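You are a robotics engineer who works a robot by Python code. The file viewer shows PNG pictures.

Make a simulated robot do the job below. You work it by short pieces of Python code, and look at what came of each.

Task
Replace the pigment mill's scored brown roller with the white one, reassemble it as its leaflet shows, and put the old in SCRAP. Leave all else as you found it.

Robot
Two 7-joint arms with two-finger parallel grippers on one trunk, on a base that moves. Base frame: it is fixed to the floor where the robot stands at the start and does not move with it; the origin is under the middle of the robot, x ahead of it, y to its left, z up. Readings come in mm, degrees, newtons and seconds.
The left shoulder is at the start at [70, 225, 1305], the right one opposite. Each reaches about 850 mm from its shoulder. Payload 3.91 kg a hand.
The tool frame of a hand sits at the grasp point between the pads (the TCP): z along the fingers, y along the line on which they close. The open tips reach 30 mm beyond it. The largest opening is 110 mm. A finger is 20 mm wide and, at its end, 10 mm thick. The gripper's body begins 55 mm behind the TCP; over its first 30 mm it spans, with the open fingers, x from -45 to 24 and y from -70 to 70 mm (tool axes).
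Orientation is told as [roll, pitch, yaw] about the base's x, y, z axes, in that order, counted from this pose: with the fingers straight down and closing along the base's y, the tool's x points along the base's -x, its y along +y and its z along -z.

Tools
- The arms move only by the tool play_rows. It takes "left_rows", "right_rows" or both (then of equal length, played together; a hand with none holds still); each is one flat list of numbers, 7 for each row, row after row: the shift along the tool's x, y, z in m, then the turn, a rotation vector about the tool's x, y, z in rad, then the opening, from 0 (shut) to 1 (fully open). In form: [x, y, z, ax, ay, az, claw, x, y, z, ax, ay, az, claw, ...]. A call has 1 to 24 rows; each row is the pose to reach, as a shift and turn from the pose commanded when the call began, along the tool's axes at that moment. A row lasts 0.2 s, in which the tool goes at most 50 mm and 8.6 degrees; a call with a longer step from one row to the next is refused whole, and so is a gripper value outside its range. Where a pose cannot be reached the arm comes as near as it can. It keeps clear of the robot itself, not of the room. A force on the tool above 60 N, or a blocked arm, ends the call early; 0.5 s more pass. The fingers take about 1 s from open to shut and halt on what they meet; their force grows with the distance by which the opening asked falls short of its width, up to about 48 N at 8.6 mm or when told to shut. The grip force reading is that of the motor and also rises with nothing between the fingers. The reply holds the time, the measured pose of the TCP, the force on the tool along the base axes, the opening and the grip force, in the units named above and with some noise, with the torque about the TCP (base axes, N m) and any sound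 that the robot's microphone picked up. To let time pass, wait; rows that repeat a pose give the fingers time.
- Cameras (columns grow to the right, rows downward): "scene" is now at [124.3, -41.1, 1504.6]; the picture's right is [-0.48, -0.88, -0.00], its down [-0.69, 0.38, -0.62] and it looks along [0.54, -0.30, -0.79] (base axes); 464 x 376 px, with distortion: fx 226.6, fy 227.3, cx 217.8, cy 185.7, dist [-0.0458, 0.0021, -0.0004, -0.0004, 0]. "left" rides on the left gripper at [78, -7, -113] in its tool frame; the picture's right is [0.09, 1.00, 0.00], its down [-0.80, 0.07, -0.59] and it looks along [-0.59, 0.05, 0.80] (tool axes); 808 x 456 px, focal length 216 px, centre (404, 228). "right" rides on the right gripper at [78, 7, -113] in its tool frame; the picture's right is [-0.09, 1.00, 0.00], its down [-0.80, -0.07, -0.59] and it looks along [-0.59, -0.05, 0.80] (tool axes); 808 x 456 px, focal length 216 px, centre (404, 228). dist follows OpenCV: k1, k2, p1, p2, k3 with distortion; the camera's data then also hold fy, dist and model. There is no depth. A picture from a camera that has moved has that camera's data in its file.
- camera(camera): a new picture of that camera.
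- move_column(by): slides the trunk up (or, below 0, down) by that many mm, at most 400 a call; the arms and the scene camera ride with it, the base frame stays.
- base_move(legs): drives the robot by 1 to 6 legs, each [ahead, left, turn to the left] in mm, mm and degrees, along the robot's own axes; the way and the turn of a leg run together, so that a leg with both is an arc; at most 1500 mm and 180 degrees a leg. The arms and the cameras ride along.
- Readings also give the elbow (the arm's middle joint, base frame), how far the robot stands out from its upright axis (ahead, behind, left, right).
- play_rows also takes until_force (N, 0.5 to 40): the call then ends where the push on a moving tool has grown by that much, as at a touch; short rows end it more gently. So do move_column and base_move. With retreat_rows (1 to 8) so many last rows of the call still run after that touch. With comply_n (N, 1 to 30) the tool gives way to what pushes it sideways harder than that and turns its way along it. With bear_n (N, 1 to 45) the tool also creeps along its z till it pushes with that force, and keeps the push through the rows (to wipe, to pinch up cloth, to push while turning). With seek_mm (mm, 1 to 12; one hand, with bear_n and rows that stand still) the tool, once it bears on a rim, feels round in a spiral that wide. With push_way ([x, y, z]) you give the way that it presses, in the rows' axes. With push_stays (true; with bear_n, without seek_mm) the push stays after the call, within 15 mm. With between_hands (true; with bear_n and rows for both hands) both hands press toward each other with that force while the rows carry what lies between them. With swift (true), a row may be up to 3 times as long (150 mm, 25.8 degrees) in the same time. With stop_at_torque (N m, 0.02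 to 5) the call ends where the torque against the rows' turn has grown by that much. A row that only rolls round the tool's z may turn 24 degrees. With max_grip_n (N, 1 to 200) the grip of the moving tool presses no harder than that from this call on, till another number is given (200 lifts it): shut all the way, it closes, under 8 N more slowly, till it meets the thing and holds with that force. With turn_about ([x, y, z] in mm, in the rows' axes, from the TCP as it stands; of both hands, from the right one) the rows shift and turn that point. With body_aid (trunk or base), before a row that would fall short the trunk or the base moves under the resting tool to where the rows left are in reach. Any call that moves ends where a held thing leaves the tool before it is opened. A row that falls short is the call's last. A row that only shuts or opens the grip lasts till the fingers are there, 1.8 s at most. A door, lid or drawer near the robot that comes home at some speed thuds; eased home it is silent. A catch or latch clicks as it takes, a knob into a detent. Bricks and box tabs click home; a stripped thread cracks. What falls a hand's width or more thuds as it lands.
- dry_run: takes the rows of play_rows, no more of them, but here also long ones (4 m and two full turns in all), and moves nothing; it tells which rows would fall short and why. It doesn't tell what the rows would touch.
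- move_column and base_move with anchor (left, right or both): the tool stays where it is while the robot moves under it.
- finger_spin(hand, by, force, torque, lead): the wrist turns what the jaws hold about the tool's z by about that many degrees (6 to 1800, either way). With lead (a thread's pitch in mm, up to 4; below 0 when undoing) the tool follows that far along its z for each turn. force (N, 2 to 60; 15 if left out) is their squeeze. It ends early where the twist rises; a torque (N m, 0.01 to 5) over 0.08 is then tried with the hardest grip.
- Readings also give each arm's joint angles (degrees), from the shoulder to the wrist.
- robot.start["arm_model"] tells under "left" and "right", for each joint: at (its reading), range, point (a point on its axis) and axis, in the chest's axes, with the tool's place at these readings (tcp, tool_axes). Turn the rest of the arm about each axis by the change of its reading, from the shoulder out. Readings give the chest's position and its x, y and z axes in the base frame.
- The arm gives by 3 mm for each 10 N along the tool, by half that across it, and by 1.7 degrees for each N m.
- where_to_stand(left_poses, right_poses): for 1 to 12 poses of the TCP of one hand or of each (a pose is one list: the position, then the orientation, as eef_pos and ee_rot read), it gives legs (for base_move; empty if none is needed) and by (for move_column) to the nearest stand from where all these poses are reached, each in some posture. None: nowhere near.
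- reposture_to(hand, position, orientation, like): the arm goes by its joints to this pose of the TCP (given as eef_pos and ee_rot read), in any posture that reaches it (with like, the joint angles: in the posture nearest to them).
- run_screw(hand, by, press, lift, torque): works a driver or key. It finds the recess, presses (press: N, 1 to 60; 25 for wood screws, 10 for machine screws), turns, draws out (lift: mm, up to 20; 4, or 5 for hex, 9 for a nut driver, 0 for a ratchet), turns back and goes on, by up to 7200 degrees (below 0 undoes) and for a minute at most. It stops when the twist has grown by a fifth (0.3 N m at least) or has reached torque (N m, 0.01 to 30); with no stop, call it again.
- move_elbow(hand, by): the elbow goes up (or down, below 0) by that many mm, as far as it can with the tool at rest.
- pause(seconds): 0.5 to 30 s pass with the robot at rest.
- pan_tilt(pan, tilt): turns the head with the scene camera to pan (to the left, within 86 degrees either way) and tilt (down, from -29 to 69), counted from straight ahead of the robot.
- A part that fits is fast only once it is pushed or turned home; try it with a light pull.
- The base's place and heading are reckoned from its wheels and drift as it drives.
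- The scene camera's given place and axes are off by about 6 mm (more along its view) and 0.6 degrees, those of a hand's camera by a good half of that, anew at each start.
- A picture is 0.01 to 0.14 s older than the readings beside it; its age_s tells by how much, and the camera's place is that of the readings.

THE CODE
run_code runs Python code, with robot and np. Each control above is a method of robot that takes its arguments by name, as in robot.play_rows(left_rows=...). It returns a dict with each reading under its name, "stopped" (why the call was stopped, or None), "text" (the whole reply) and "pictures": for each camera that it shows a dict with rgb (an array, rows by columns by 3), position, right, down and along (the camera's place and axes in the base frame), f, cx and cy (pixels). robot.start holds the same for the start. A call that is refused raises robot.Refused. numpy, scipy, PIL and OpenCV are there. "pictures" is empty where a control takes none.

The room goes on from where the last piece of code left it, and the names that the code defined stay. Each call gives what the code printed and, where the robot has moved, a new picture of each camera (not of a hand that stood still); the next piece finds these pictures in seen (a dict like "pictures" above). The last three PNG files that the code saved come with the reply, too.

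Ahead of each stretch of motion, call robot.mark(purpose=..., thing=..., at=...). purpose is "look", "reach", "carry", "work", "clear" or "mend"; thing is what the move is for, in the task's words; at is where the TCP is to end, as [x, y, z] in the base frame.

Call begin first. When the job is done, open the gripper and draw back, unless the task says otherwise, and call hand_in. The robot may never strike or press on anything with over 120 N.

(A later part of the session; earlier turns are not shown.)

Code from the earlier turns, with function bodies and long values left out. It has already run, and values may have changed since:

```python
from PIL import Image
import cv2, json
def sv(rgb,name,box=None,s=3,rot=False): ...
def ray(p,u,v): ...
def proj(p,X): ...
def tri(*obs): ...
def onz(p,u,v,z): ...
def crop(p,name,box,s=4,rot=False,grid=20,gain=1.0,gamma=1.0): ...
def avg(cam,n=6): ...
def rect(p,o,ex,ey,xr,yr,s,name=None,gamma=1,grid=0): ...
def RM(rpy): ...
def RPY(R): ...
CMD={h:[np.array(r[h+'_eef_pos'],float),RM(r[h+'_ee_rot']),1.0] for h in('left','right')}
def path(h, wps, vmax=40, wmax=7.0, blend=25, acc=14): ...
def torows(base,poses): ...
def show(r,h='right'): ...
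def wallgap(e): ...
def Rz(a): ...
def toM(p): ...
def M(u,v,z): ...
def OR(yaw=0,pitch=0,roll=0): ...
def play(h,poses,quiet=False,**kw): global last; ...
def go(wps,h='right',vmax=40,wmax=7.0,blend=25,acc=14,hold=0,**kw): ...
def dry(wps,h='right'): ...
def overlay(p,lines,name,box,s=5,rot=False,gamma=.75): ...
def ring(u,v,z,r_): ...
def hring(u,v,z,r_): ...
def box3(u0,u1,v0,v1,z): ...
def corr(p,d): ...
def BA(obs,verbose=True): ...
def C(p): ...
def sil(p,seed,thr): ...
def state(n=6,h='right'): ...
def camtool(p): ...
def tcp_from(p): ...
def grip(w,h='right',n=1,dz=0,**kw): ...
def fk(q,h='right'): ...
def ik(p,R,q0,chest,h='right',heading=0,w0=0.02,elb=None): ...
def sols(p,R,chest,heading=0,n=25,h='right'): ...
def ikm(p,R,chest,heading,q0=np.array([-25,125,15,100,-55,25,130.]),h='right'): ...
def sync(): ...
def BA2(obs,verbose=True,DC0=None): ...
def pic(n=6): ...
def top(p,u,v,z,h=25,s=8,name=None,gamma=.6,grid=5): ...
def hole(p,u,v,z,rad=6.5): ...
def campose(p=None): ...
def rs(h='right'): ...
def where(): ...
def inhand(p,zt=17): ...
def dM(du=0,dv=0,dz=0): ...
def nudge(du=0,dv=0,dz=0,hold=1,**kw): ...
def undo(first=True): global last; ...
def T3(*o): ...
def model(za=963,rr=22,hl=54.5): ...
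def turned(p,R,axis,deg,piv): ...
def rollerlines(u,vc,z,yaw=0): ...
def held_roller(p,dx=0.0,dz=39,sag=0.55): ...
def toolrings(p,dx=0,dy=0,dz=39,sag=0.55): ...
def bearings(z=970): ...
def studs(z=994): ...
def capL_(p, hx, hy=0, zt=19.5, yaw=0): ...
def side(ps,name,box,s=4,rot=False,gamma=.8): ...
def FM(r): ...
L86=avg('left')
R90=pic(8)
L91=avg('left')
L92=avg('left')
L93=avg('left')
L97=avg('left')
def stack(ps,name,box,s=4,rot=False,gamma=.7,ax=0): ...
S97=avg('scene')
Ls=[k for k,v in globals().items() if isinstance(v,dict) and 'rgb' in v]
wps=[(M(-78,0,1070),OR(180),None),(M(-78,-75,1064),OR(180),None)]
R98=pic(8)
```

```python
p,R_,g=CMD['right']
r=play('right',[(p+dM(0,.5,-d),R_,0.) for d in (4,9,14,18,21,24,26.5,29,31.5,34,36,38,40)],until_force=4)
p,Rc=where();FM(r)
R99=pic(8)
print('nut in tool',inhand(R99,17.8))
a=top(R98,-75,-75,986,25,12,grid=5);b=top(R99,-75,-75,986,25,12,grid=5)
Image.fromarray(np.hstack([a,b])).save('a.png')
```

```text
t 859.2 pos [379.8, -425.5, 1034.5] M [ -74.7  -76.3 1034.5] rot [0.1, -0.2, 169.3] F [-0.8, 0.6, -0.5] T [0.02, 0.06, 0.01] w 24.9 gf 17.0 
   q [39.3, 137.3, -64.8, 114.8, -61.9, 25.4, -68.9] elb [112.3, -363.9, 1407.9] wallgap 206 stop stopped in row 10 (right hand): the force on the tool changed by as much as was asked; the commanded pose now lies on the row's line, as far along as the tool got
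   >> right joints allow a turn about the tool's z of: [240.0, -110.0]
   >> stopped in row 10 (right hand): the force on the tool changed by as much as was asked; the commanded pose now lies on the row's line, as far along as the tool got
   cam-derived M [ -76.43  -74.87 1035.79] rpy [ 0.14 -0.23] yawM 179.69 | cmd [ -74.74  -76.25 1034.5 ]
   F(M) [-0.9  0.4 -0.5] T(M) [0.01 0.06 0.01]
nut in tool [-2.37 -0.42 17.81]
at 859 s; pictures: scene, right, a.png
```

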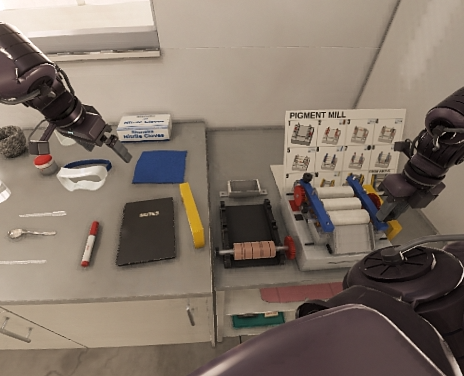

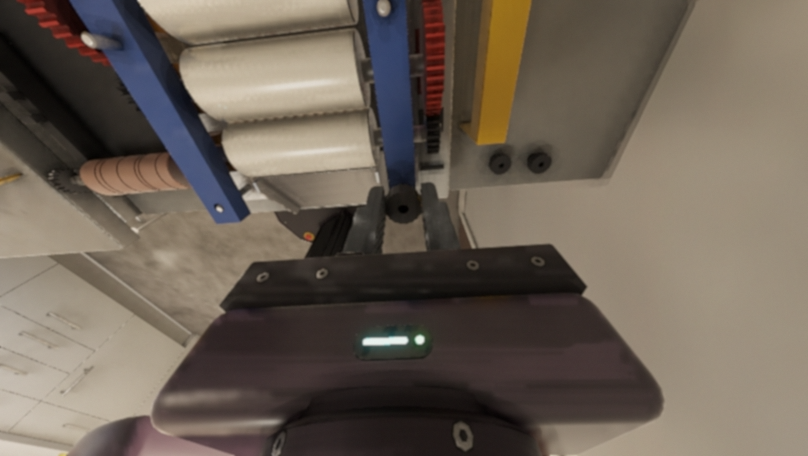

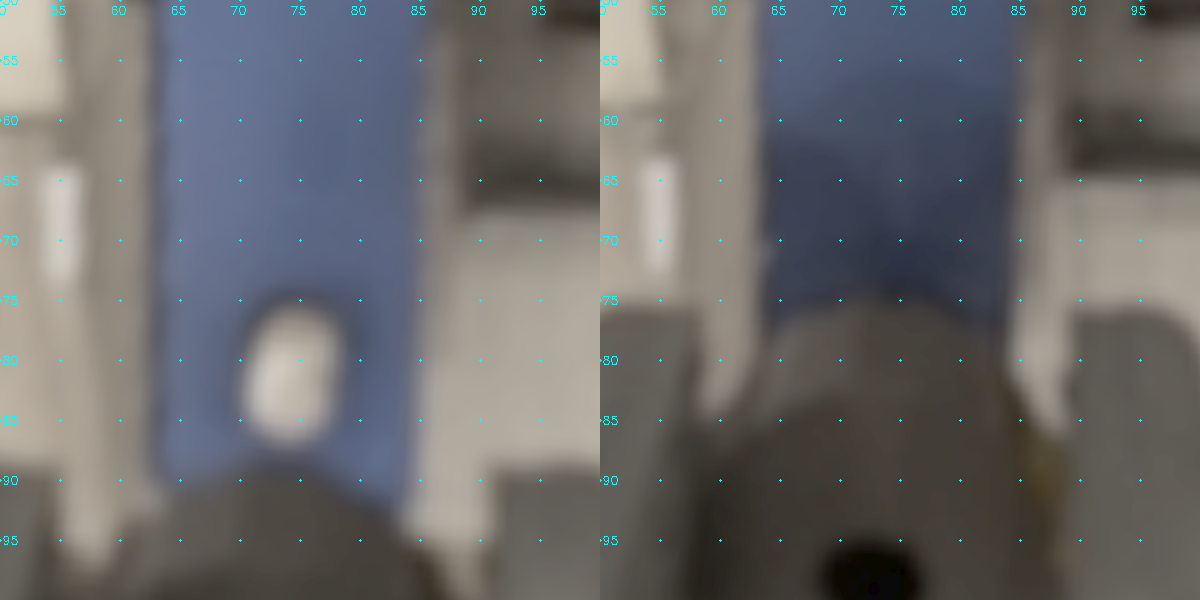

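```python
def blob(p,u,v,z,rad=5.5,h=12):
    s=8
    a=top(p,u,v,z,h,s,gamma=1,grid=0).astype(float)[:,:,0]
    yy,xx=np.mgrid[:a.shape[0],:a.shape[1]];cx=cy=h*s
    for it in range(5):
        d=np.hypot(xx-cx,yy-cy)/s
        bg=np.median(a[(d>5.5)&(d<8)]);mx=np.percentile(a[d<rad],92)
        w=np.clip((a-bg)/(mx-bg)-.35,0,.3)*(d<rad)
        cx=(w*xx).sum()/w.sum();cy=(w*yy).sum()/w.sum()
    return np.array([u-(cy/s-h),v-(cx/s-h)]).round(2)
print(blob(R98,24,-75,997),blob(R99,24,-75,997))
a=top(R98,15,-75,997,25,12,grid=5);b=top(R99,15,-75,997,25,12,grid=5)
a2=top(R98,-45,-75,975,25,12,grid=5);b2=top(R99,-45,-75,975,25,12,grid=5)
Image.fromarray(np.vstack([np.hstack([a,b]),np.hstack([a2,b2])])).save('c1.png')
for q in (R98,R99): print(hole(q,-114,-200,872),hole(q,-117,-252,872))
```

```text
[ 23.63 -74.26] [ 24.38 -74.13]
[-113.96 -198.83] [-117.   -250.02]
[-114.32 -199.63] [-117.36 -250.94]
at 859 s; pictures: c1.png
```

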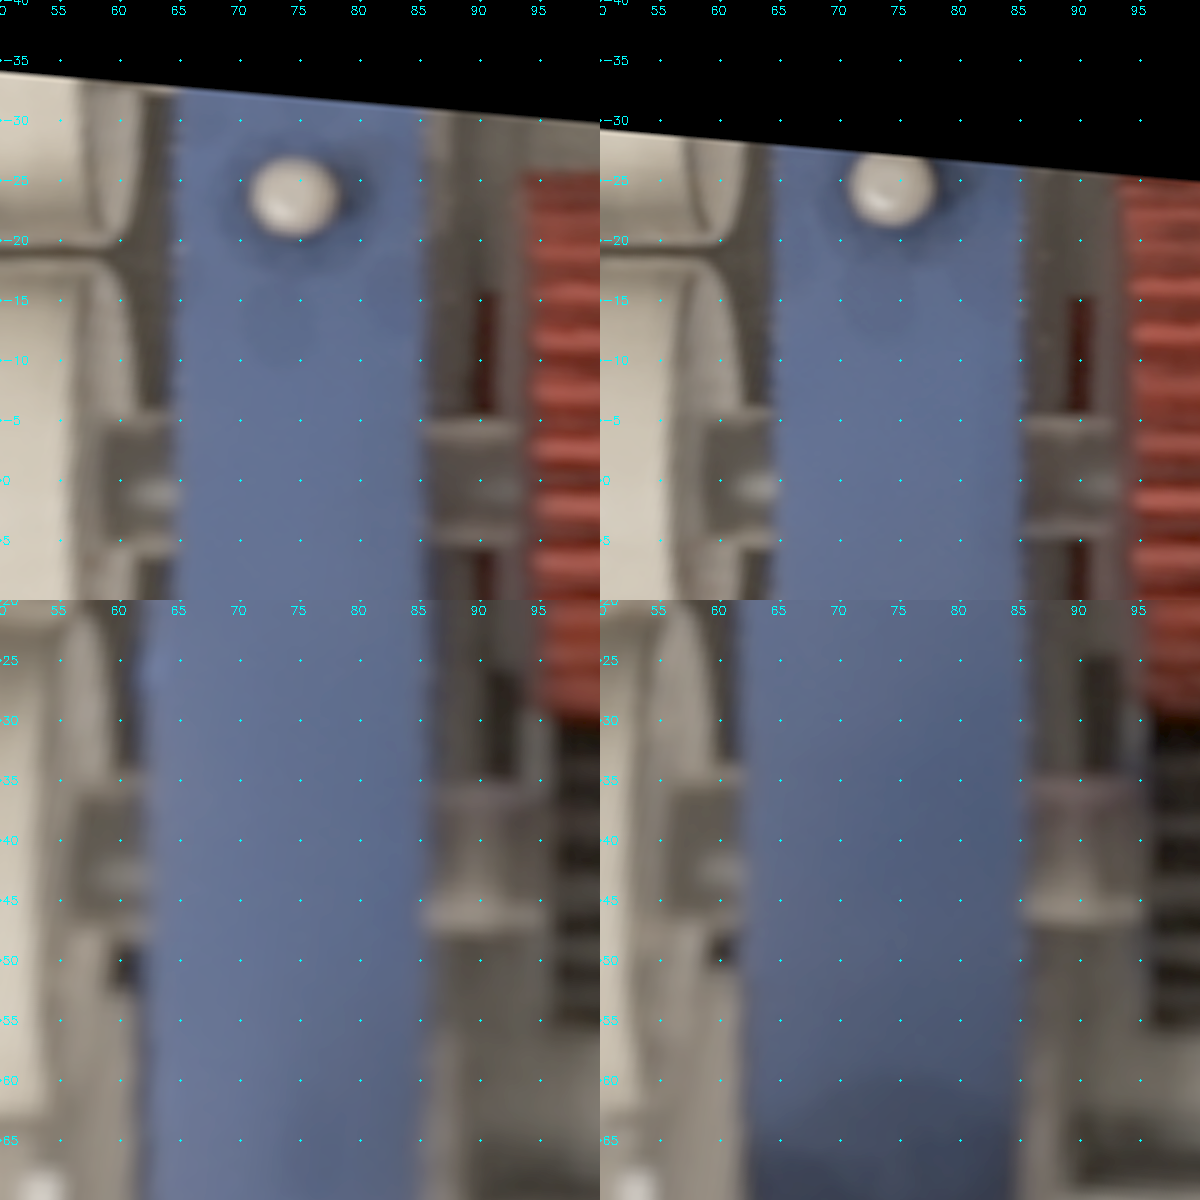

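```python
p,R_,g=CMD['right']
r=play('right',[(p+dM(*d),R_,0.) for d in [(.4,0,1.2),(.9,-.2,1.5),(.9,-.2,0),(.9,-.2,-2),(.9,-.2,-4),(.9,-.2,-6),(.9,-.2,-8),(.9,-.2,-10)]],until_force=5)
p,Rc=where();FM(r)
R100=pic(8)
print('nut in tool',inhand(R100,17.8),blob(R100,24,-75,997))
a=top(R99,-75,-75,986,25,12,grid=5);b=top(R100,-75,-75,986,25,12,grid=5)
Image.fromarray(np.hstack([a,b])).save('c1.png')
```

```text
t 860.7 pos [380.7, -425.0, 1036.0] M [ -73.9  -75.6 1036. ] rot [0.2, -0.1, 169.3] F [0.1, -1.1, -0.3] T [0.01, -0.02, 0.0] w 24.9 gf 17.3 
   q [39.1, 137.3, -64.4, 114.7, -62.0, 25.5, -68.8] elb [108.7, -361.7, 1408.5] wallgap 207 stop stopped in row 5 (right hand): the force on the tool changed by as much as was asked; the commanded pose now lies on the row's line, as far along as the tool got
   >> right joints allow a turn about the tool's z of: [240.0, -110.0]
   >> stopped in row 5 (right hand): the force on the tool changed by as much as was asked; the commanded pose now lies on the row's line, as far along as the tool got
   cam-derived M [ -73.97  -75.   1035.47] rpy [ 0.12 -0.06] yawM 179.79 | cmd [ -73.95  -75.6  1036.  ]
   F(M) [ 0.3 -1.1 -0.3] T(M) [ 0.01 -0.02  0.  ]
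nut in tool [-2.36 -0.44 17.8 ] [ 24.43 -74.03]
at 861 s; pictures: scene, c1.png
```

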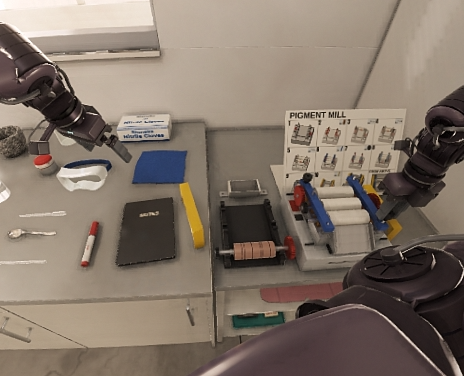

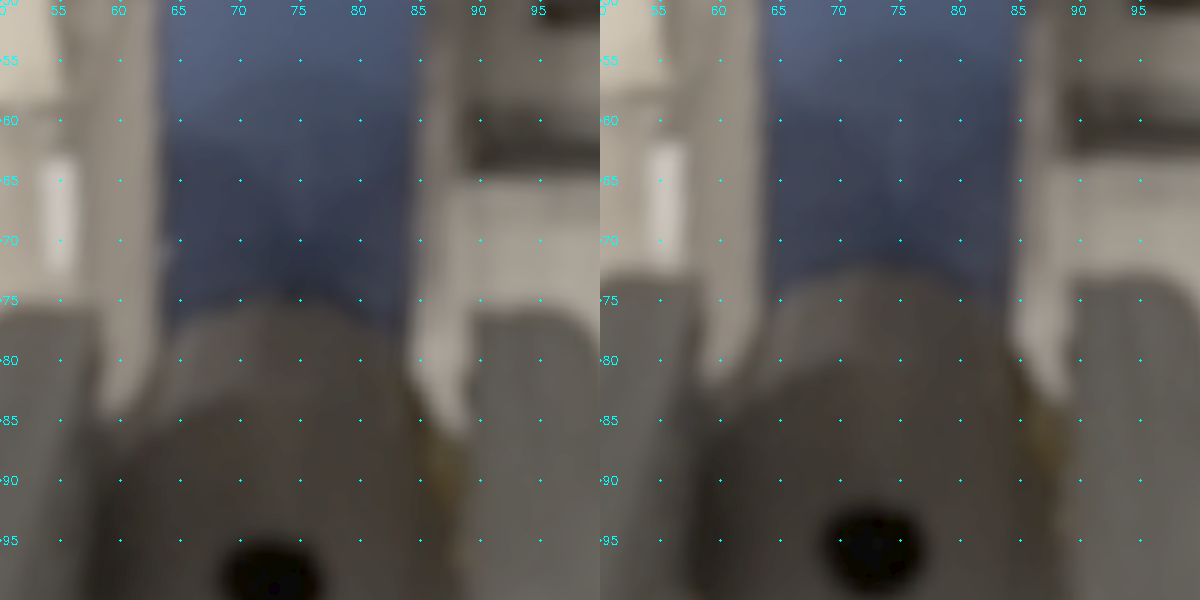

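```python
robot.mark(purpose='work',thing='cap nut (front right)',at=M(-77,-75,1029).tolist())
p,R_,g=CMD['right']
r=play('right',[(p,R_,0.)]*3,bear_n=6,seek_mm=3)
p,Rc=where();FM(r)
R101=pic(8)
print('nut in tool',inhand(R101,17.8))
a=top(R100,-75,-75,986,25,12,grid=5);b=top(R101,-75,-75,986,25,12,grid=5)
Image.fromarray(np.hstack([a,b])).save('c1.png')
```

```text
t 865.2 pos [378.3, -423.3, 1028.5] M [ -76.6  -74.4 1028.5] rot [0.1, -0.3, 169.2] F [-1.4, 1.9, -0.8] T [0.01, 0.02, -0.01] w 24.9 gf 17.1 
   q [39.1, 136.9, -65.6, 114.9, -61.1, 24.9, -68.7] elb [109.1, -362.0, 1407.6] wallgap 207 stop stopped in row 3 (right hand): it sank and bears again, or is held from two sides; the commanded pose is now the measured one
   >> right joints allow a turn about the tool's z of: [240.0, -110.0]
   >> the right tool went since the first touch: [-2.4, 0.0, -6.9]
   >> stopped in row 3 (right hand): it sank and bears again, or is held from two sides; the commanded pose is now the measured one
   cam-derived M [ -77.28  -74.93 1029.6 ] rpy [ 0.11 -0.23] yawM 179.58 | cmd [ -76.61  -74.36 1028.5 ]
   F(M) [-1.7  1.6 -0.8] T(M) [ 0.01  0.02 -0.01]
nut in tool [-2.42 -0.46 17.81]
at 865 s; pictures: scene, right, c1.png
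```

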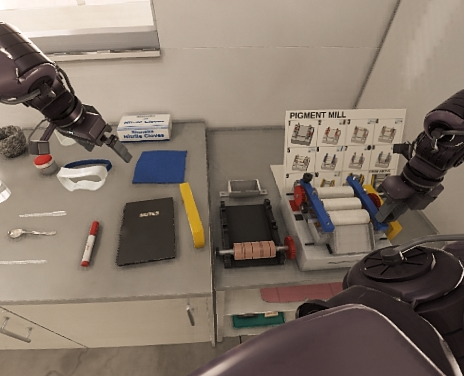

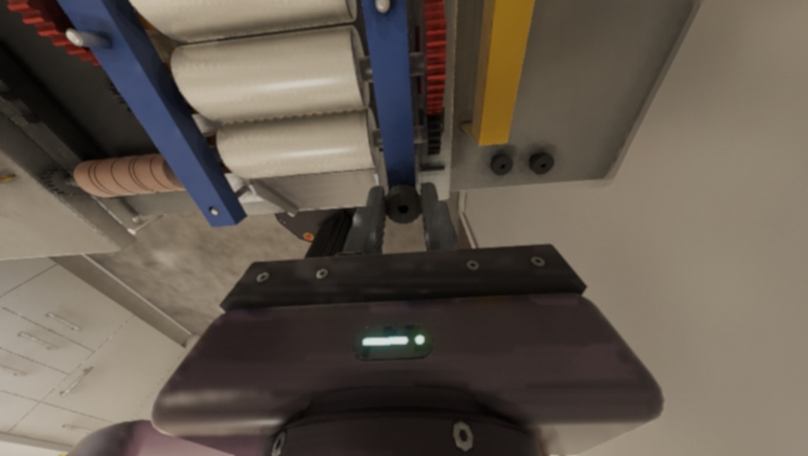

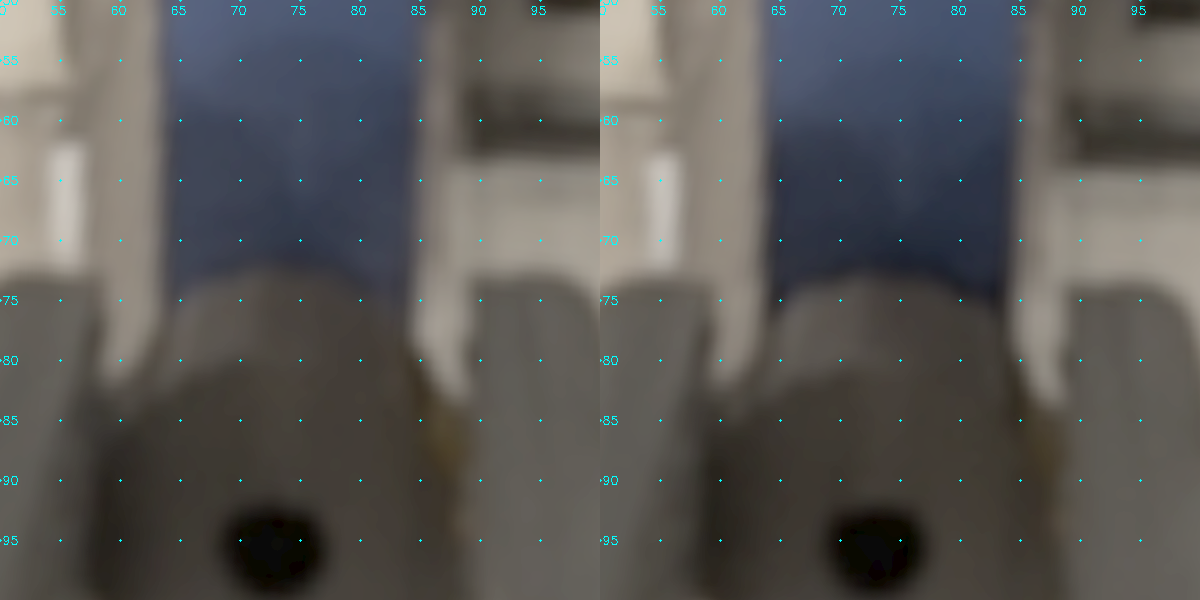

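```python
Lr0=avg('left',8)
def firststroke(o,deg=170,back=190):
    p,R_,g=CMD['right']
    piv=p+R_@np.array([o[0],o[1],30.])
    n=int(np.ceil(deg/8.4));ps=[]
    for k in range(1,n+1):
        pp,RR=turned(p,R_,[0,0,1],-deg*k/n,piv)
        ps.append((pp+[0,0,-min(k,3)*.3-.9*deg*k/n/360],RR,0.))
    r=play('right',ps,stop_at_torque=0.15);FM(r)
    return r,piv
r,piv=firststroke((-2.4,-0.45))
where()
R102=pic(6);print('nut in tool',inhand(R102,17.8))
```

```text
t 869.7 pos [374.2, -422.5, 1029.1] M [ -80.8  -74.3 1029.1] rot [0.2, -0.7, -1.0] F [3.1, 1.6, 2.4] T [-0.06, -0.05, 0.07] w 24.9 gf 17.7 
   q [50.3, 134.8, -68.2, 114.8, -69.7, 20.6, 98.2] elb [89.8, -374.9, 1371.4] wallgap 191 stop None
   >> right joints allow a turn about the tool's z of: [70.0, -280.0]
   F(M) [2.8 2.1 2.4] T(M) [-0.05 -0.06  0.07]
   cam-derived M [ -81.68  -76.74 1029.83] rpy [ 0.23 -0.63] yawM 9.31 | cmd [ -81.76  -73.99 1027.17]
nut in tool [-2.86 -0.19 17.83]
at 870 s; pictures: scene, right
```

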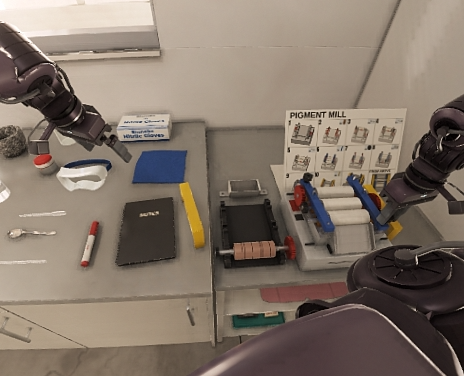

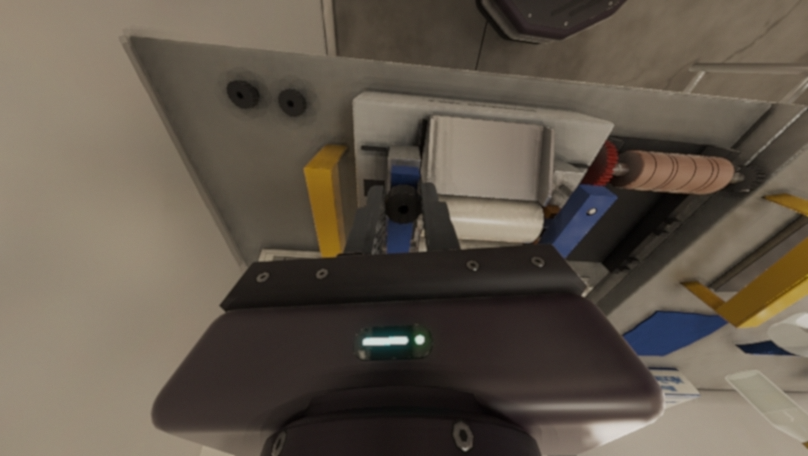

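```python
p,R_,g=CMD['right']
ax=M(-78.9,-73.5,1028.6)
ps=[(p+[0,0,.7],R_,34/110),(ax,R_,34/110)]
r=play('right',ps,quiet=True)
ps=[(ax,Rz(a)@R_,34/110) for a in (12,33,56,79,102,125,146,162,170)]
r=play('right',ps);where()
R103=pic(6);print('nut in tool',inhand(R103,17.8))
```

```text
t 874.2 pos [376.7, -422.0, 1030.1] M [ -78.4  -73.4 1030.1] rot [0.2, -0.5, 169.2] F [-0.4, -0.3, 0.9] T [0.0, -0.03, 0.01] w 34.0 gf 0.0 
   q [32.4, 140.0, -65.2, 116.4, -53.8, 27.4, -66.1] elb [120.4, -347.1, 1430.4] wallgap 224 stop None
   >> right joints allow a turn about the tool's z of: [240.0, -110.0]
   cam-derived M [ -79.03  -75.04 1030.39] rpy [ 0.26 -0.45] yawM 179.71 | cmd [ -78.9  -73.5 1028.6]
nut in tool [ 0.36  0.1  17.8 ]
at 874 s; pictures: scene, right
```

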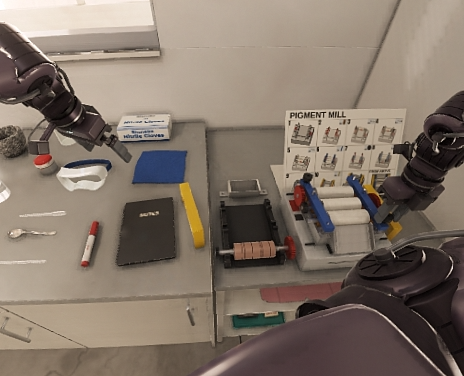

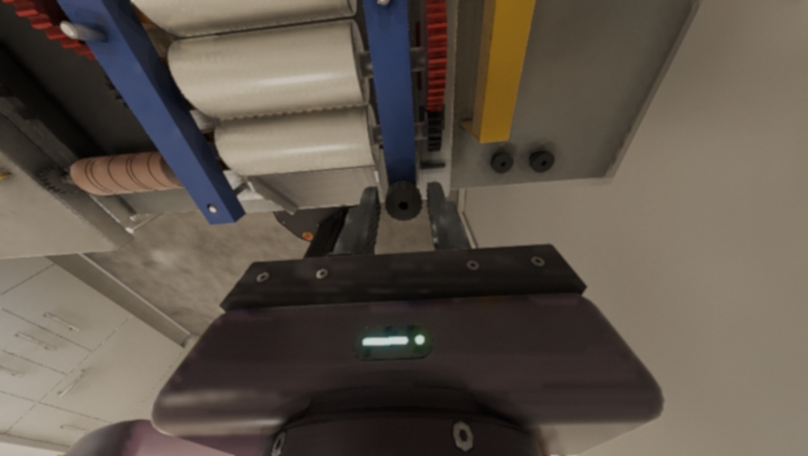

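```python
last=robot.finger_spin(hand='right',by=1080,force=20,lead=1.0);show(last)
p,Rc=where()
R104=pic(6);print('nut in tool',inhand(R104,17.8))
Lr1=avg('left',8)
stack([Lr0,Lr1],'c1.png',(60,190,140,240),11,rot=True,ax=1)
```

```text
t 934.3 pos [376.3, -423.8, 1026.3] M [ -78.5  -75.2 1026.3] rot [0.3, 0.5, -11.3] F [-0.1, -0.2, 0.0] T [0.03, 0.0, 0.0] w 39.2 gf 0.1 
   q [47.4, 134.1, -67.3, 114.0, -68.6, 21.6, 109.2] elb [101.9, -377.4, 1377.3] wallgap 191 stop None
   >> fingers rolled: 1080.0
   >> strokes: 7
   cam-derived M [ -79.98  -75.57 1026.37] rpy [0.35 0.51] yawM -0.86 | cmd [ -78.9  -73.5 1028.6]
nut in tool [-1.16 -0.41 17.79]
at 934 s; pictures: scene, right, c1.png
```

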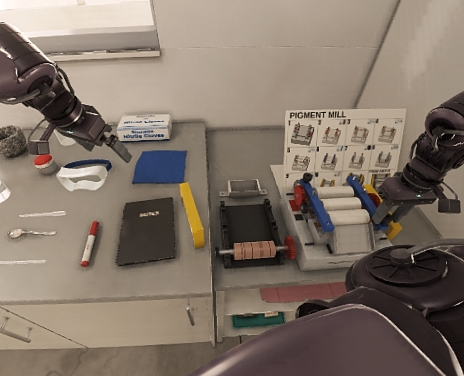

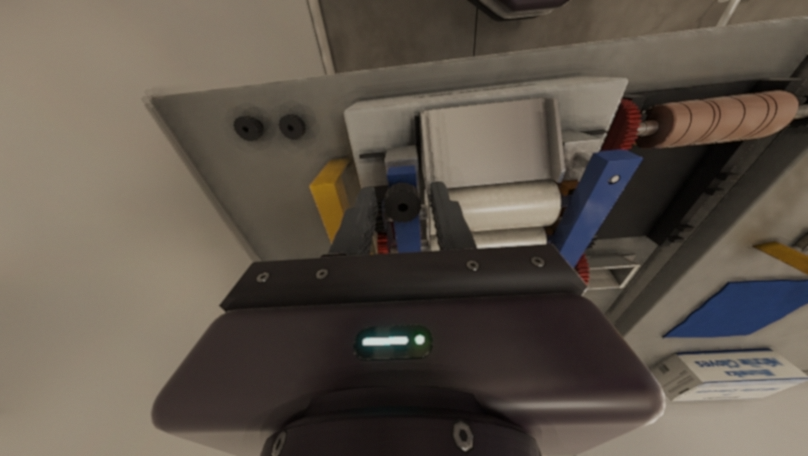

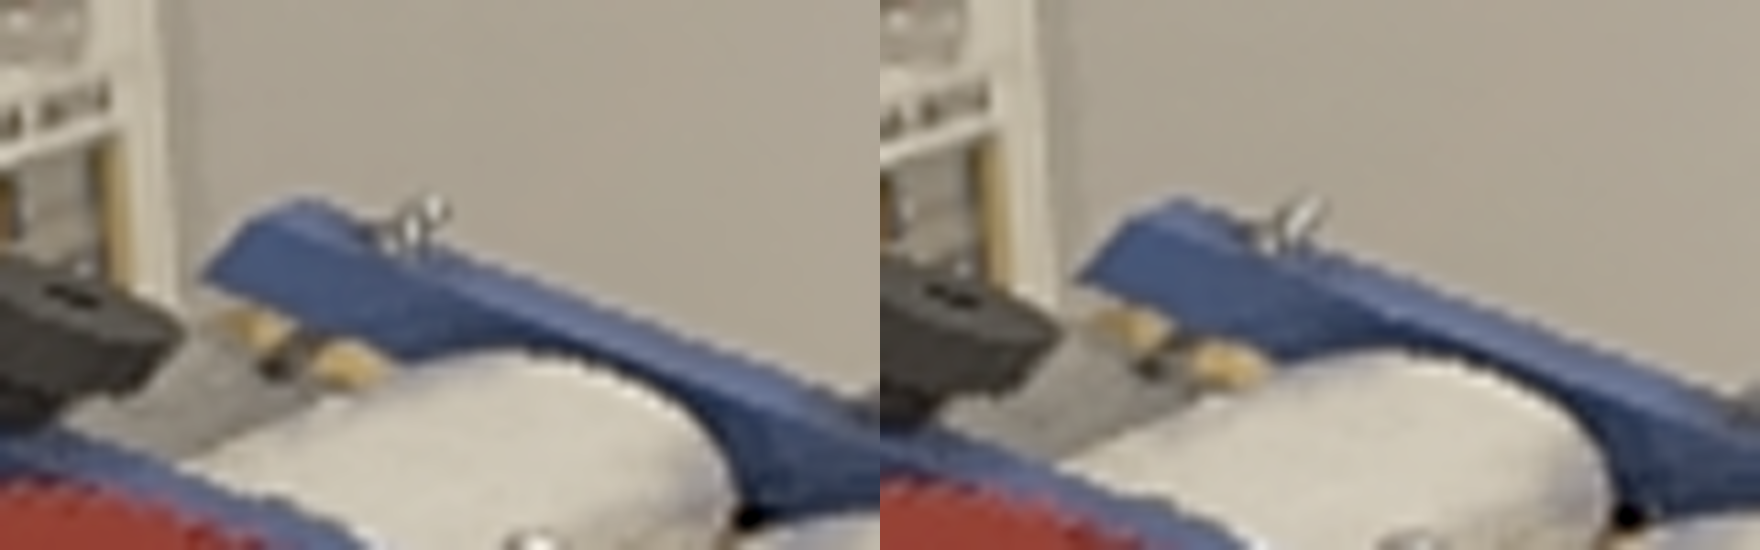

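```python
def shift2(a,b,box,ch=None):
    x0,y0,x1,y1=box
    def f(p):
        im=p['rgb'].astype(np.float32)
        g=im.mean(2) if ch is None else (im[:,:,2]-im[:,:,0])
        return cv2.GaussianBlur(g,(0,0),.8)
    A=f(a);B=f(b);best=None
    from scipy.optimize import minimize
    from scipy.ndimage import map_coordinates
    yy,xx=np.mgrid[y0:y1,x0:x1]
    T=A[y0:y1,x0:x1];T=(T-T.mean())/T.std()
    def cost(d):
        S=map_coordinates(B,[yy+d[1],xx+d[0]],order=3,prefilter=False);S=(S-S.mean())/S.std();return ((S-T)**2).mean()
    g=min([(cost((i,j)),i,j) for i in range(-8,9) for j in range(-8,9)])
    r=minimize(cost,g[1:],method='Nelder-Mead',options=dict(xatol=.005,initial_simplex=np.array(g[1:])+np.array([[0,0],[.5,0],[0,.5]])))
    return r.x.round(2)
def liftR(a,b):
    s=shift2(a,b,(124,205,150,235));e=shift2(a,b,(106,213,124,226),ch=1);print('static',s,'cap end',e,'rel',(e-s).round(2))
liftR(Lr0,Lr1)
last=robot.finger_spin(hand='right',by=180,force=20,lead=1.0);show(last)
p,Rc=where()
Lr2=avg('left',8);liftR(Lr0,Lr2)
stack([Lr0,Lr2],'c1.png',(60,190,140,240),11,rot=True,ax=1)
```

```text
static [0.14 0.03] cap end [0.15 0.02] rel [ 0.01 -0.01]
t 950.5 pos [375.2, -423.9, 1026.5] M [ -79.6  -75.5 1026.5] rot [0.2, 0.4, -11.2] F [-0.3, 0.4, 0.8] T [0.01, -0.01, -0.01] w 38.5 gf 0.1 
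   q [47.1, 134.5, -67.4, 114.3, -68.1, 21.6, 109.1] elb [99.2, -376.6, 1381.5] wallgap 191 stop None
   >> fingers rolled: 180.0
   >> strokes: 2
   cam-derived M [ -81.58  -75.58 1025.15] rpy [0.19 0.54] yawM -0.72 | cmd [ -78.9  -73.5 1028.6]
static [0.14 0.03] cap end [0.16 0.03] rel [0.02 0.  ]
at 951 s; pictures: scene, c1.png
```

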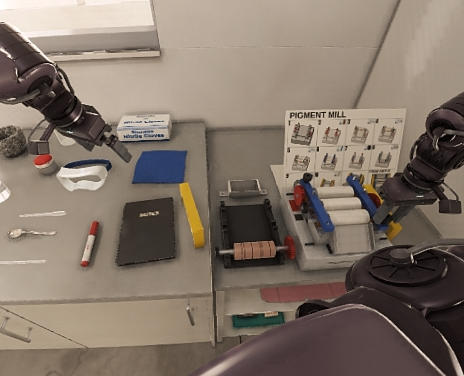

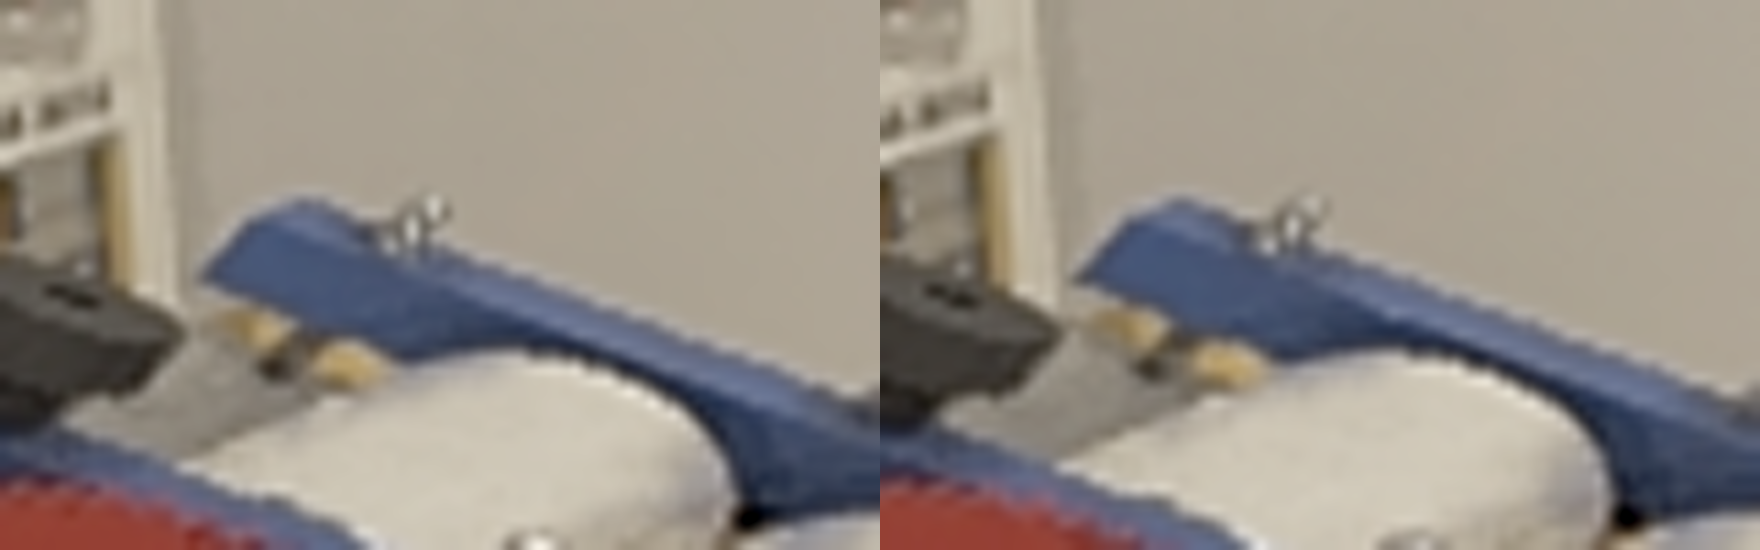

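```python
last=robot.finger_spin(hand='right',by=110,force=20,lead=1.0);show(last)
p,Rc=where()
Lr3=avg('left',8);liftR(Lr0,Lr3)
stack([Lr0,Lr3],'c1.png',(60,190,140,240),11,rot=True,ax=1)
```

```text
t 970.4 pos [376.4, -424.7, 1025.9] M [ -78.2  -76.1 1025.9] rot [0.4, 0.4, -1.4] F [-0.5, 0.6, 0.6] T [0.02, 0.0, 0.02] w 36.7 gf 0.1 
   q [44.9, 135.0, -67.0, 114.4, -66.1, 22.6, 100.0] elb [99.4, -371.7, 1386.4] wallgap 196 stop None
   >> fingers rolled: 110.0
   >> strokes: 3
   cam-derived M [ -80.02  -75.08 1026.16] rpy [0.52 0.21] yawM 9.04 | cmd [ -78.9  -73.5 1028.6]
static [ 0.01 -0.06] cap end [-0.9   0.64] rel [-0.91  0.7 ]
at 970 s; pictures: scene, right, c1.png
```

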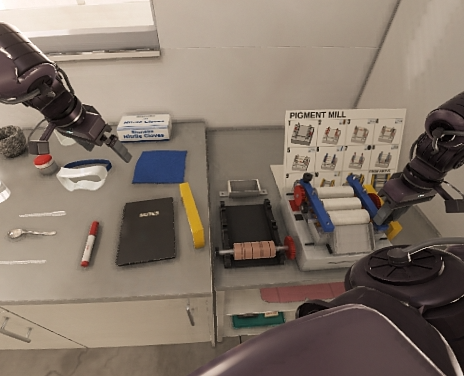

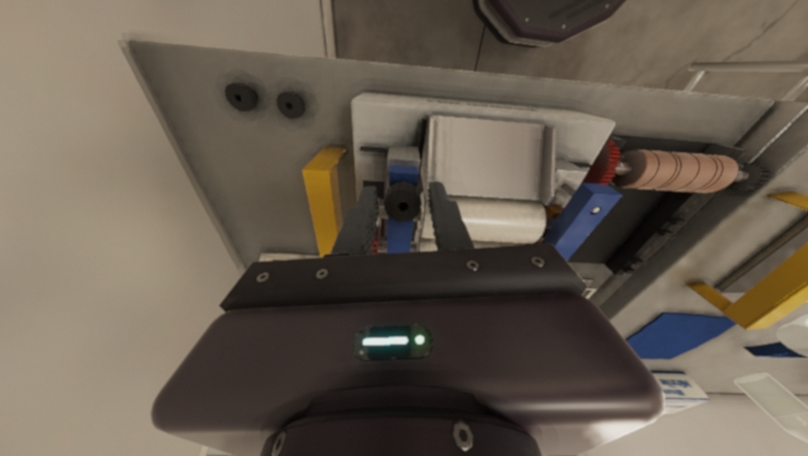

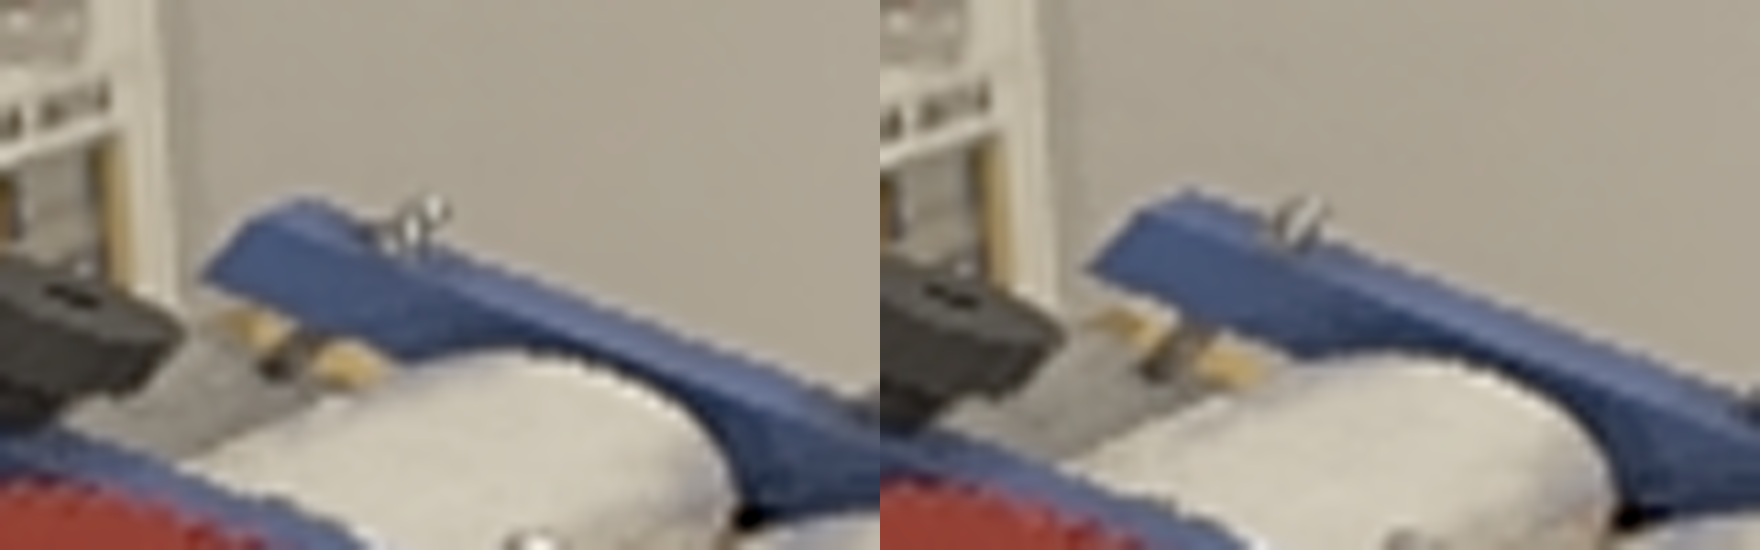

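```python
a=proj(Lr0,[M(88,-75,980),M(88,-75,981)]);d=a[1]-a[0];print(a,d,'lift mm',np.dot([-0.91,.7],d)/np.dot(d,d))
a=proj(L86,[M(-45,80,980),M(-45,80,981)]);dl=a[1]-a[0];print(a,dl)
def liftL(a,b):
    s=shift2(a,b,(60,120,110,145))
    # perpendicular offset of the cap's upper and lower edges, from the blue channel
    out=[]
    for p,off in ((a,(0,0)),(b,s)):
        im=p['rgb'].astype(np.float32);g=np.clip((im[:,:,2]-im[:,:,0])/(im.sum(2)+30)*12,0,1)
        cs=[]
        for x in range(4,40):
            col=g[110:175,x];cs.append((col*np.arange(110,175)).sum()/col.sum())
        k=np.polyfit(np.arange(4,40)-off[0],np.array(cs)-off[1],1);out.append(np.polyval(k,20))
    print('static',s,'cap centre line dy',round(out[1]-out[0],2));return out[1]-out[0]
for q in (L91,L92,L93,L97,Lr3): liftL(L86,q)
```

```text
[[111.13 217.08]
 [110.78 217.47]] [-0.35  0.38] lift mm 2.179157772911938
[[ 30.11 146.92]
 [ 29.45 147.38]] [-0.66  0.46]
static [-0.07  0.22] cap centre line dy 0.14
static [-0.01  0.07] cap centre line dy 0.05
static [ 0.03 -0.03] cap centre line dy 6.16
static [0.14 0.04] cap centre line dy 5.99
static [-0.01 -0.08] cap centre line dy 6.24
at 970 s; pictures: none, as the robot has not moved
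```

```python
CMD['right'][2]=36/110;rs()
p,R_,g=CMD['right']
r=play('right',[(p,R_,0.)],max_grip_n=20,quiet=True)
r=play('right',[(p,Rz(a)@R_,0.) for a in (10,30,52,74,92,100,100)]);FM(r)
r=grip(38,quiet=True)
where()
Lr4=avg('left',8);liftR(Lr0,Lr4)
R105=pic(6)
print(hole(R105,-114,-200,872),hole(R105,-117,-252,872))
```

```text
t 973.3 pos [376.6, -424.6, 1026.2] M [ -78.   -76.  1026.2] rot [0.4, 0.0, 98.9] F [-0.1, 0.2, 2.8] T [-0.04, -0.1, -0.01] w 24.9 gf 15.9 
   q [30.3, 140.2, -65.4, 116.2, -51.4, 27.6, 5.2] elb [126.1, -345.4, 1438.1] wallgap 227 stop None
   >> right joints allow a turn about the tool's z of: [170.0, -180.0]
   F(M) [-0.1  0.2  2.8] T(M) [-0.02 -0.11 -0.01]
   cam-derived M [ -77.89  -76.48 1024.95] rpy [ 0.53 -0.01] yawM 108.88 | cmd [ -80.02  -75.08 1026.16]
static [-0.12 -0.03] cap end [-0.21 -0.06] rel [-0.09 -0.03]
code40:21: RuntimeWarning: invalid value encountered in divide
  w=np.clip((bg-a)/(bg-mn)-.3,0,.35)*(d<rad)
numpy/_core/fromnumeric.py:3860: RuntimeWarning: Mean of empty slice.
  return _methods._mean(a, axis=axis, dtype=dtype,
numpy/_core/_methods.py:144: RuntimeWarning: invalid value encountered in scalar divide
  ret = ret.dtype.type(ret / rcount)
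Traceback (most recent call last):
  File "code133", line 9, in <module>
    print(hole(R105,-114,-200,872),hole(R105,-117,-252,872))
                                   ~~~~^^^^^^^^^^^^^^^^^^^^
  File "code40", line 20, in hole
    bg=np.median(a[(d>5.5)&(d<8)]);mn=np.percentile(a[d<rad],8)
                                      ~~~~~~~~~~~~~^^^^^^^^^^^^
IndexError: index -1 is out of bounds for axis 0 with size 0
at 974 s; pictures: scene, right
```

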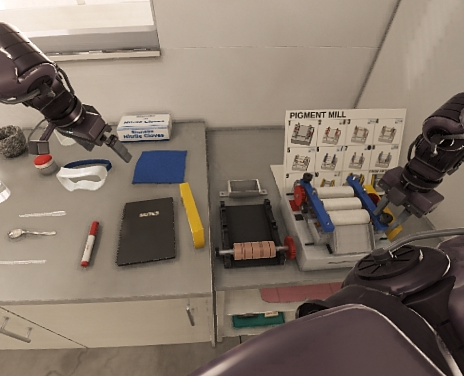

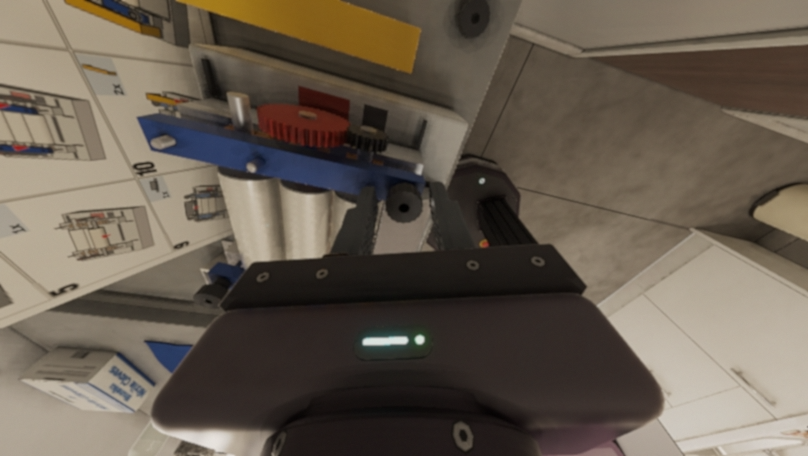

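```python
robot.mark(purpose='reach',thing='cap nut (rear right)',at=M(-114,-200,890).tolist())
wps=[(M(-80,-76,1052),OR(114),40),(M(-105,-165,1040),OR(155),40),(M(-114,-200,985),OR(180),40),(M(-114.5,-200,925),OR(180),40)]
dry(wps)
r=go(wps,acc=10,wmax=8,hold=1)
p,Rc=where()
R106=pic(6)
h=hole(R106,-114,-200,872);print(h,hole(R106,-117,-251,872))
Image.fromarray(top(R106,-110,-215,872,60,7,grid=10)).save('c1.png')
```

```text
every row is in reach
t 977.6 pos [322.7, -542.7, 927.0] M [-109.6 -201.9  927. ] rot [-0.1, -0.1, 169.4] F [0.5, 0.0, -0.4] T [0.02, 0.02, 0.02] w 39.8 gf 0.1 
   q [29.1, 127.7, -90.4, 95.7, -32.9, 27.7, -78.4] elb [159.7, -378.3, 1386.8] wallgap 201 stop None
   >> right joints allow a turn about the tool's z of: [270.0, -150.0]
   cam-derived M [-111.68 -200.72  925.91] rpy [-0.03 -0.23] yawM 179.83 | cmd [-114.5 -200.   925. ]
[-113.46 -200.45] [-117.16 -251.82]
at 978 s; pictures: scene, right, c1.png
```

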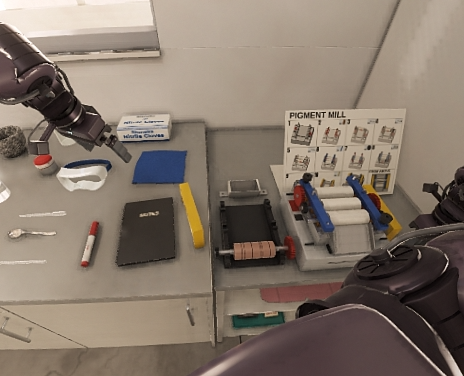

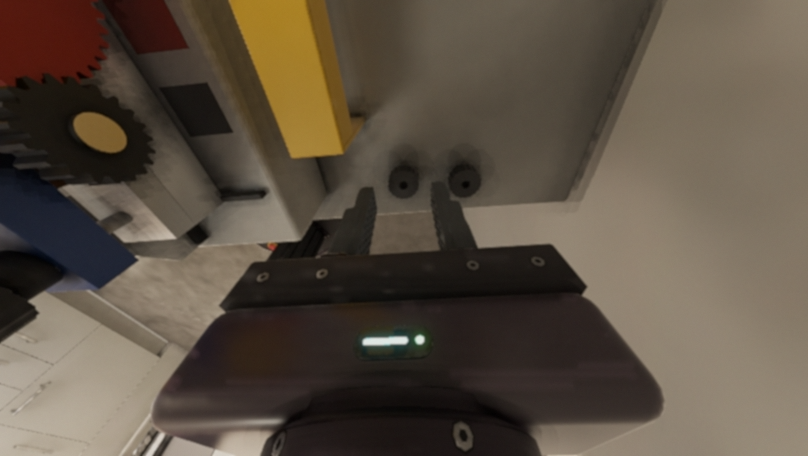

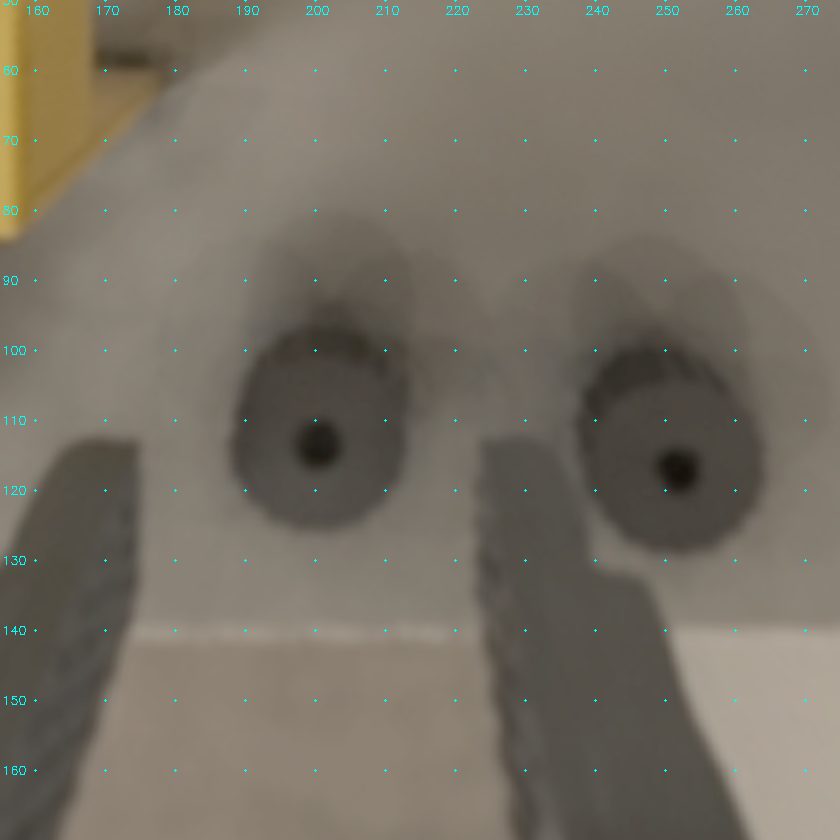

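```python
r=go([(M(-116.8,-199.8,889.2),OR(180),39)],vmax=12,acc=6,hold=1,until_force=6)
p,Rc=where()
R107=pic(6)
o=inhand(R107,17.8);print('nut in tool',o)
if not r['stopped'] and abs(o[1])<2 and abs(o[0])<4:
    du=o[0]+.3 if abs(o[0]+.3)>.6 else 0
    p,R_,g=CMD['right']
    r=play('right',[(p+dM(du,0,0),R_,34/110),(p+dM(du,0,0),R_,0.)],max_grip_n=20);FM(r)
    R108=pic(6);p,Rc=where();print('nut in tool',inhand(R108,17.8))
```

```text
t 979.5 pos [318.8, -541.2, 887.8] M [-113.7 -201.1  887.8] rot [-0.2, 0.0, 169.4] F [-0.2, 0.9, -0.1] T [0.0, -0.01, 0.01] w 38.9 gf 0.1 
   q [30.5, 123.0, -94.9, 93.8, -28.9, 24.8, -77.5] elb [171.5, -390.4, 1364.6] wallgap 191 stop None
   >> right joints allow a turn about the tool's z of: [280.0, -140.0]
   cam-derived M [-115.67 -201.52  889.63] rpy [-0.15  0.14] yawM 179.87 | cmd [-116.8 -199.8  889.2]
nut in tool [ 0.33 -0.14 17.8 ]
t 981.2 pos [318.7, -541.0, 888.1] M [-113.9 -200.9  888.1] rot [0.0, -0.3, 169.4] F [1.4, -0.9, 0.1] T [0.01, -0.03, -0.04] w 24.9 gf 18.0 
   q [30.1, 122.9, -94.5, 93.8, -29.3, 24.7, -77.4] elb [172.6, -388.7, 1367.8] wallgap 193 stop None
   >> right joints allow a turn about the tool's z of: [280.0, -140.0]
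   F(M) [ 1.5 -0.6  0.1] T(M) [ 0.01 -0.03 -0.04]
   cam-derived M [-116.09 -199.51  889.14] rpy [ 0.05 -0.33] yawM 179.82 | cmd [-116.17 -199.8   889.2 ]
nut in tool [ 0.62 -0.23 17.8 ]
at 981 s; pictures: scene, right
```

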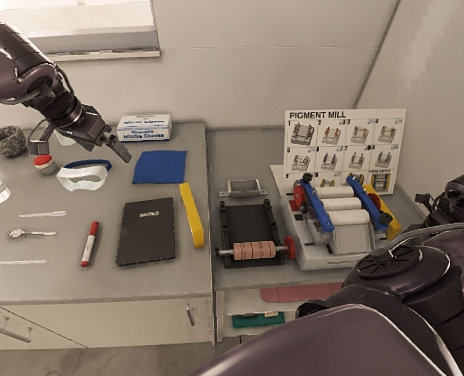

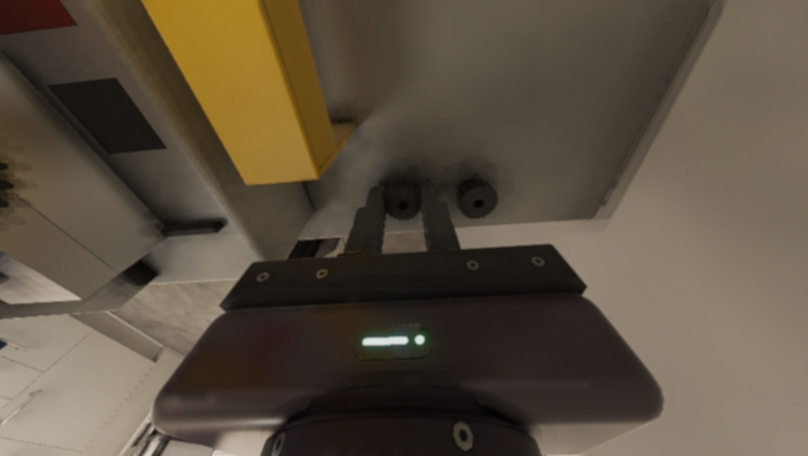

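```python
robot.mark(purpose='carry',thing='cap nut (rear right)',at=M(80,-75,1029).tolist())
wps=[(M(-114,-200,985),OR(180),None),(M(-50,-160,1062),OR(180),None),(M(68,-84,1078),OR(180),None),(M(79,-75,1064),OR(180),None)]
dry(wps)
r=go(wps,acc=9,hold=2)
p,Rc=where()
R109=pic(8)
print('nut in tool',inhand(R109,17.0))
Image.fromarray(np.hstack([top(R90,80,75,986,25,16,grid=5),top(R109,80,-75,986,25,16,grid=5)])).save('c1.png')
```

```text
every row is in reach
t 984.4 pos [533.7, -452.1, 1063.4] M [  81.4  -74.5 1063.4] rot [0.0, -0.3, 169.4] F [0.5, 0.2, 0.0] T [0.01, 0.03, -0.01] w 24.9 gf 18.0 
   q [-4.5, 130.6, -36.5, 84.9, -51.1, 43.7, -62.8] elb [264.4, -333.2, 1424.9] wallgap 265 stop None
   >> right joints allow a turn about the tool's z of: [250.0, -140.0]
   cam-derived M [  80.89  -74.45 1062.88] rpy [ 0.08 -0.21] yawM 179.85 | cmd [  79.  -75. 1064.]
nut in tool [ 1.34 -0.21 16.99]
at 984 s; pictures: scene, right, c1.png
```

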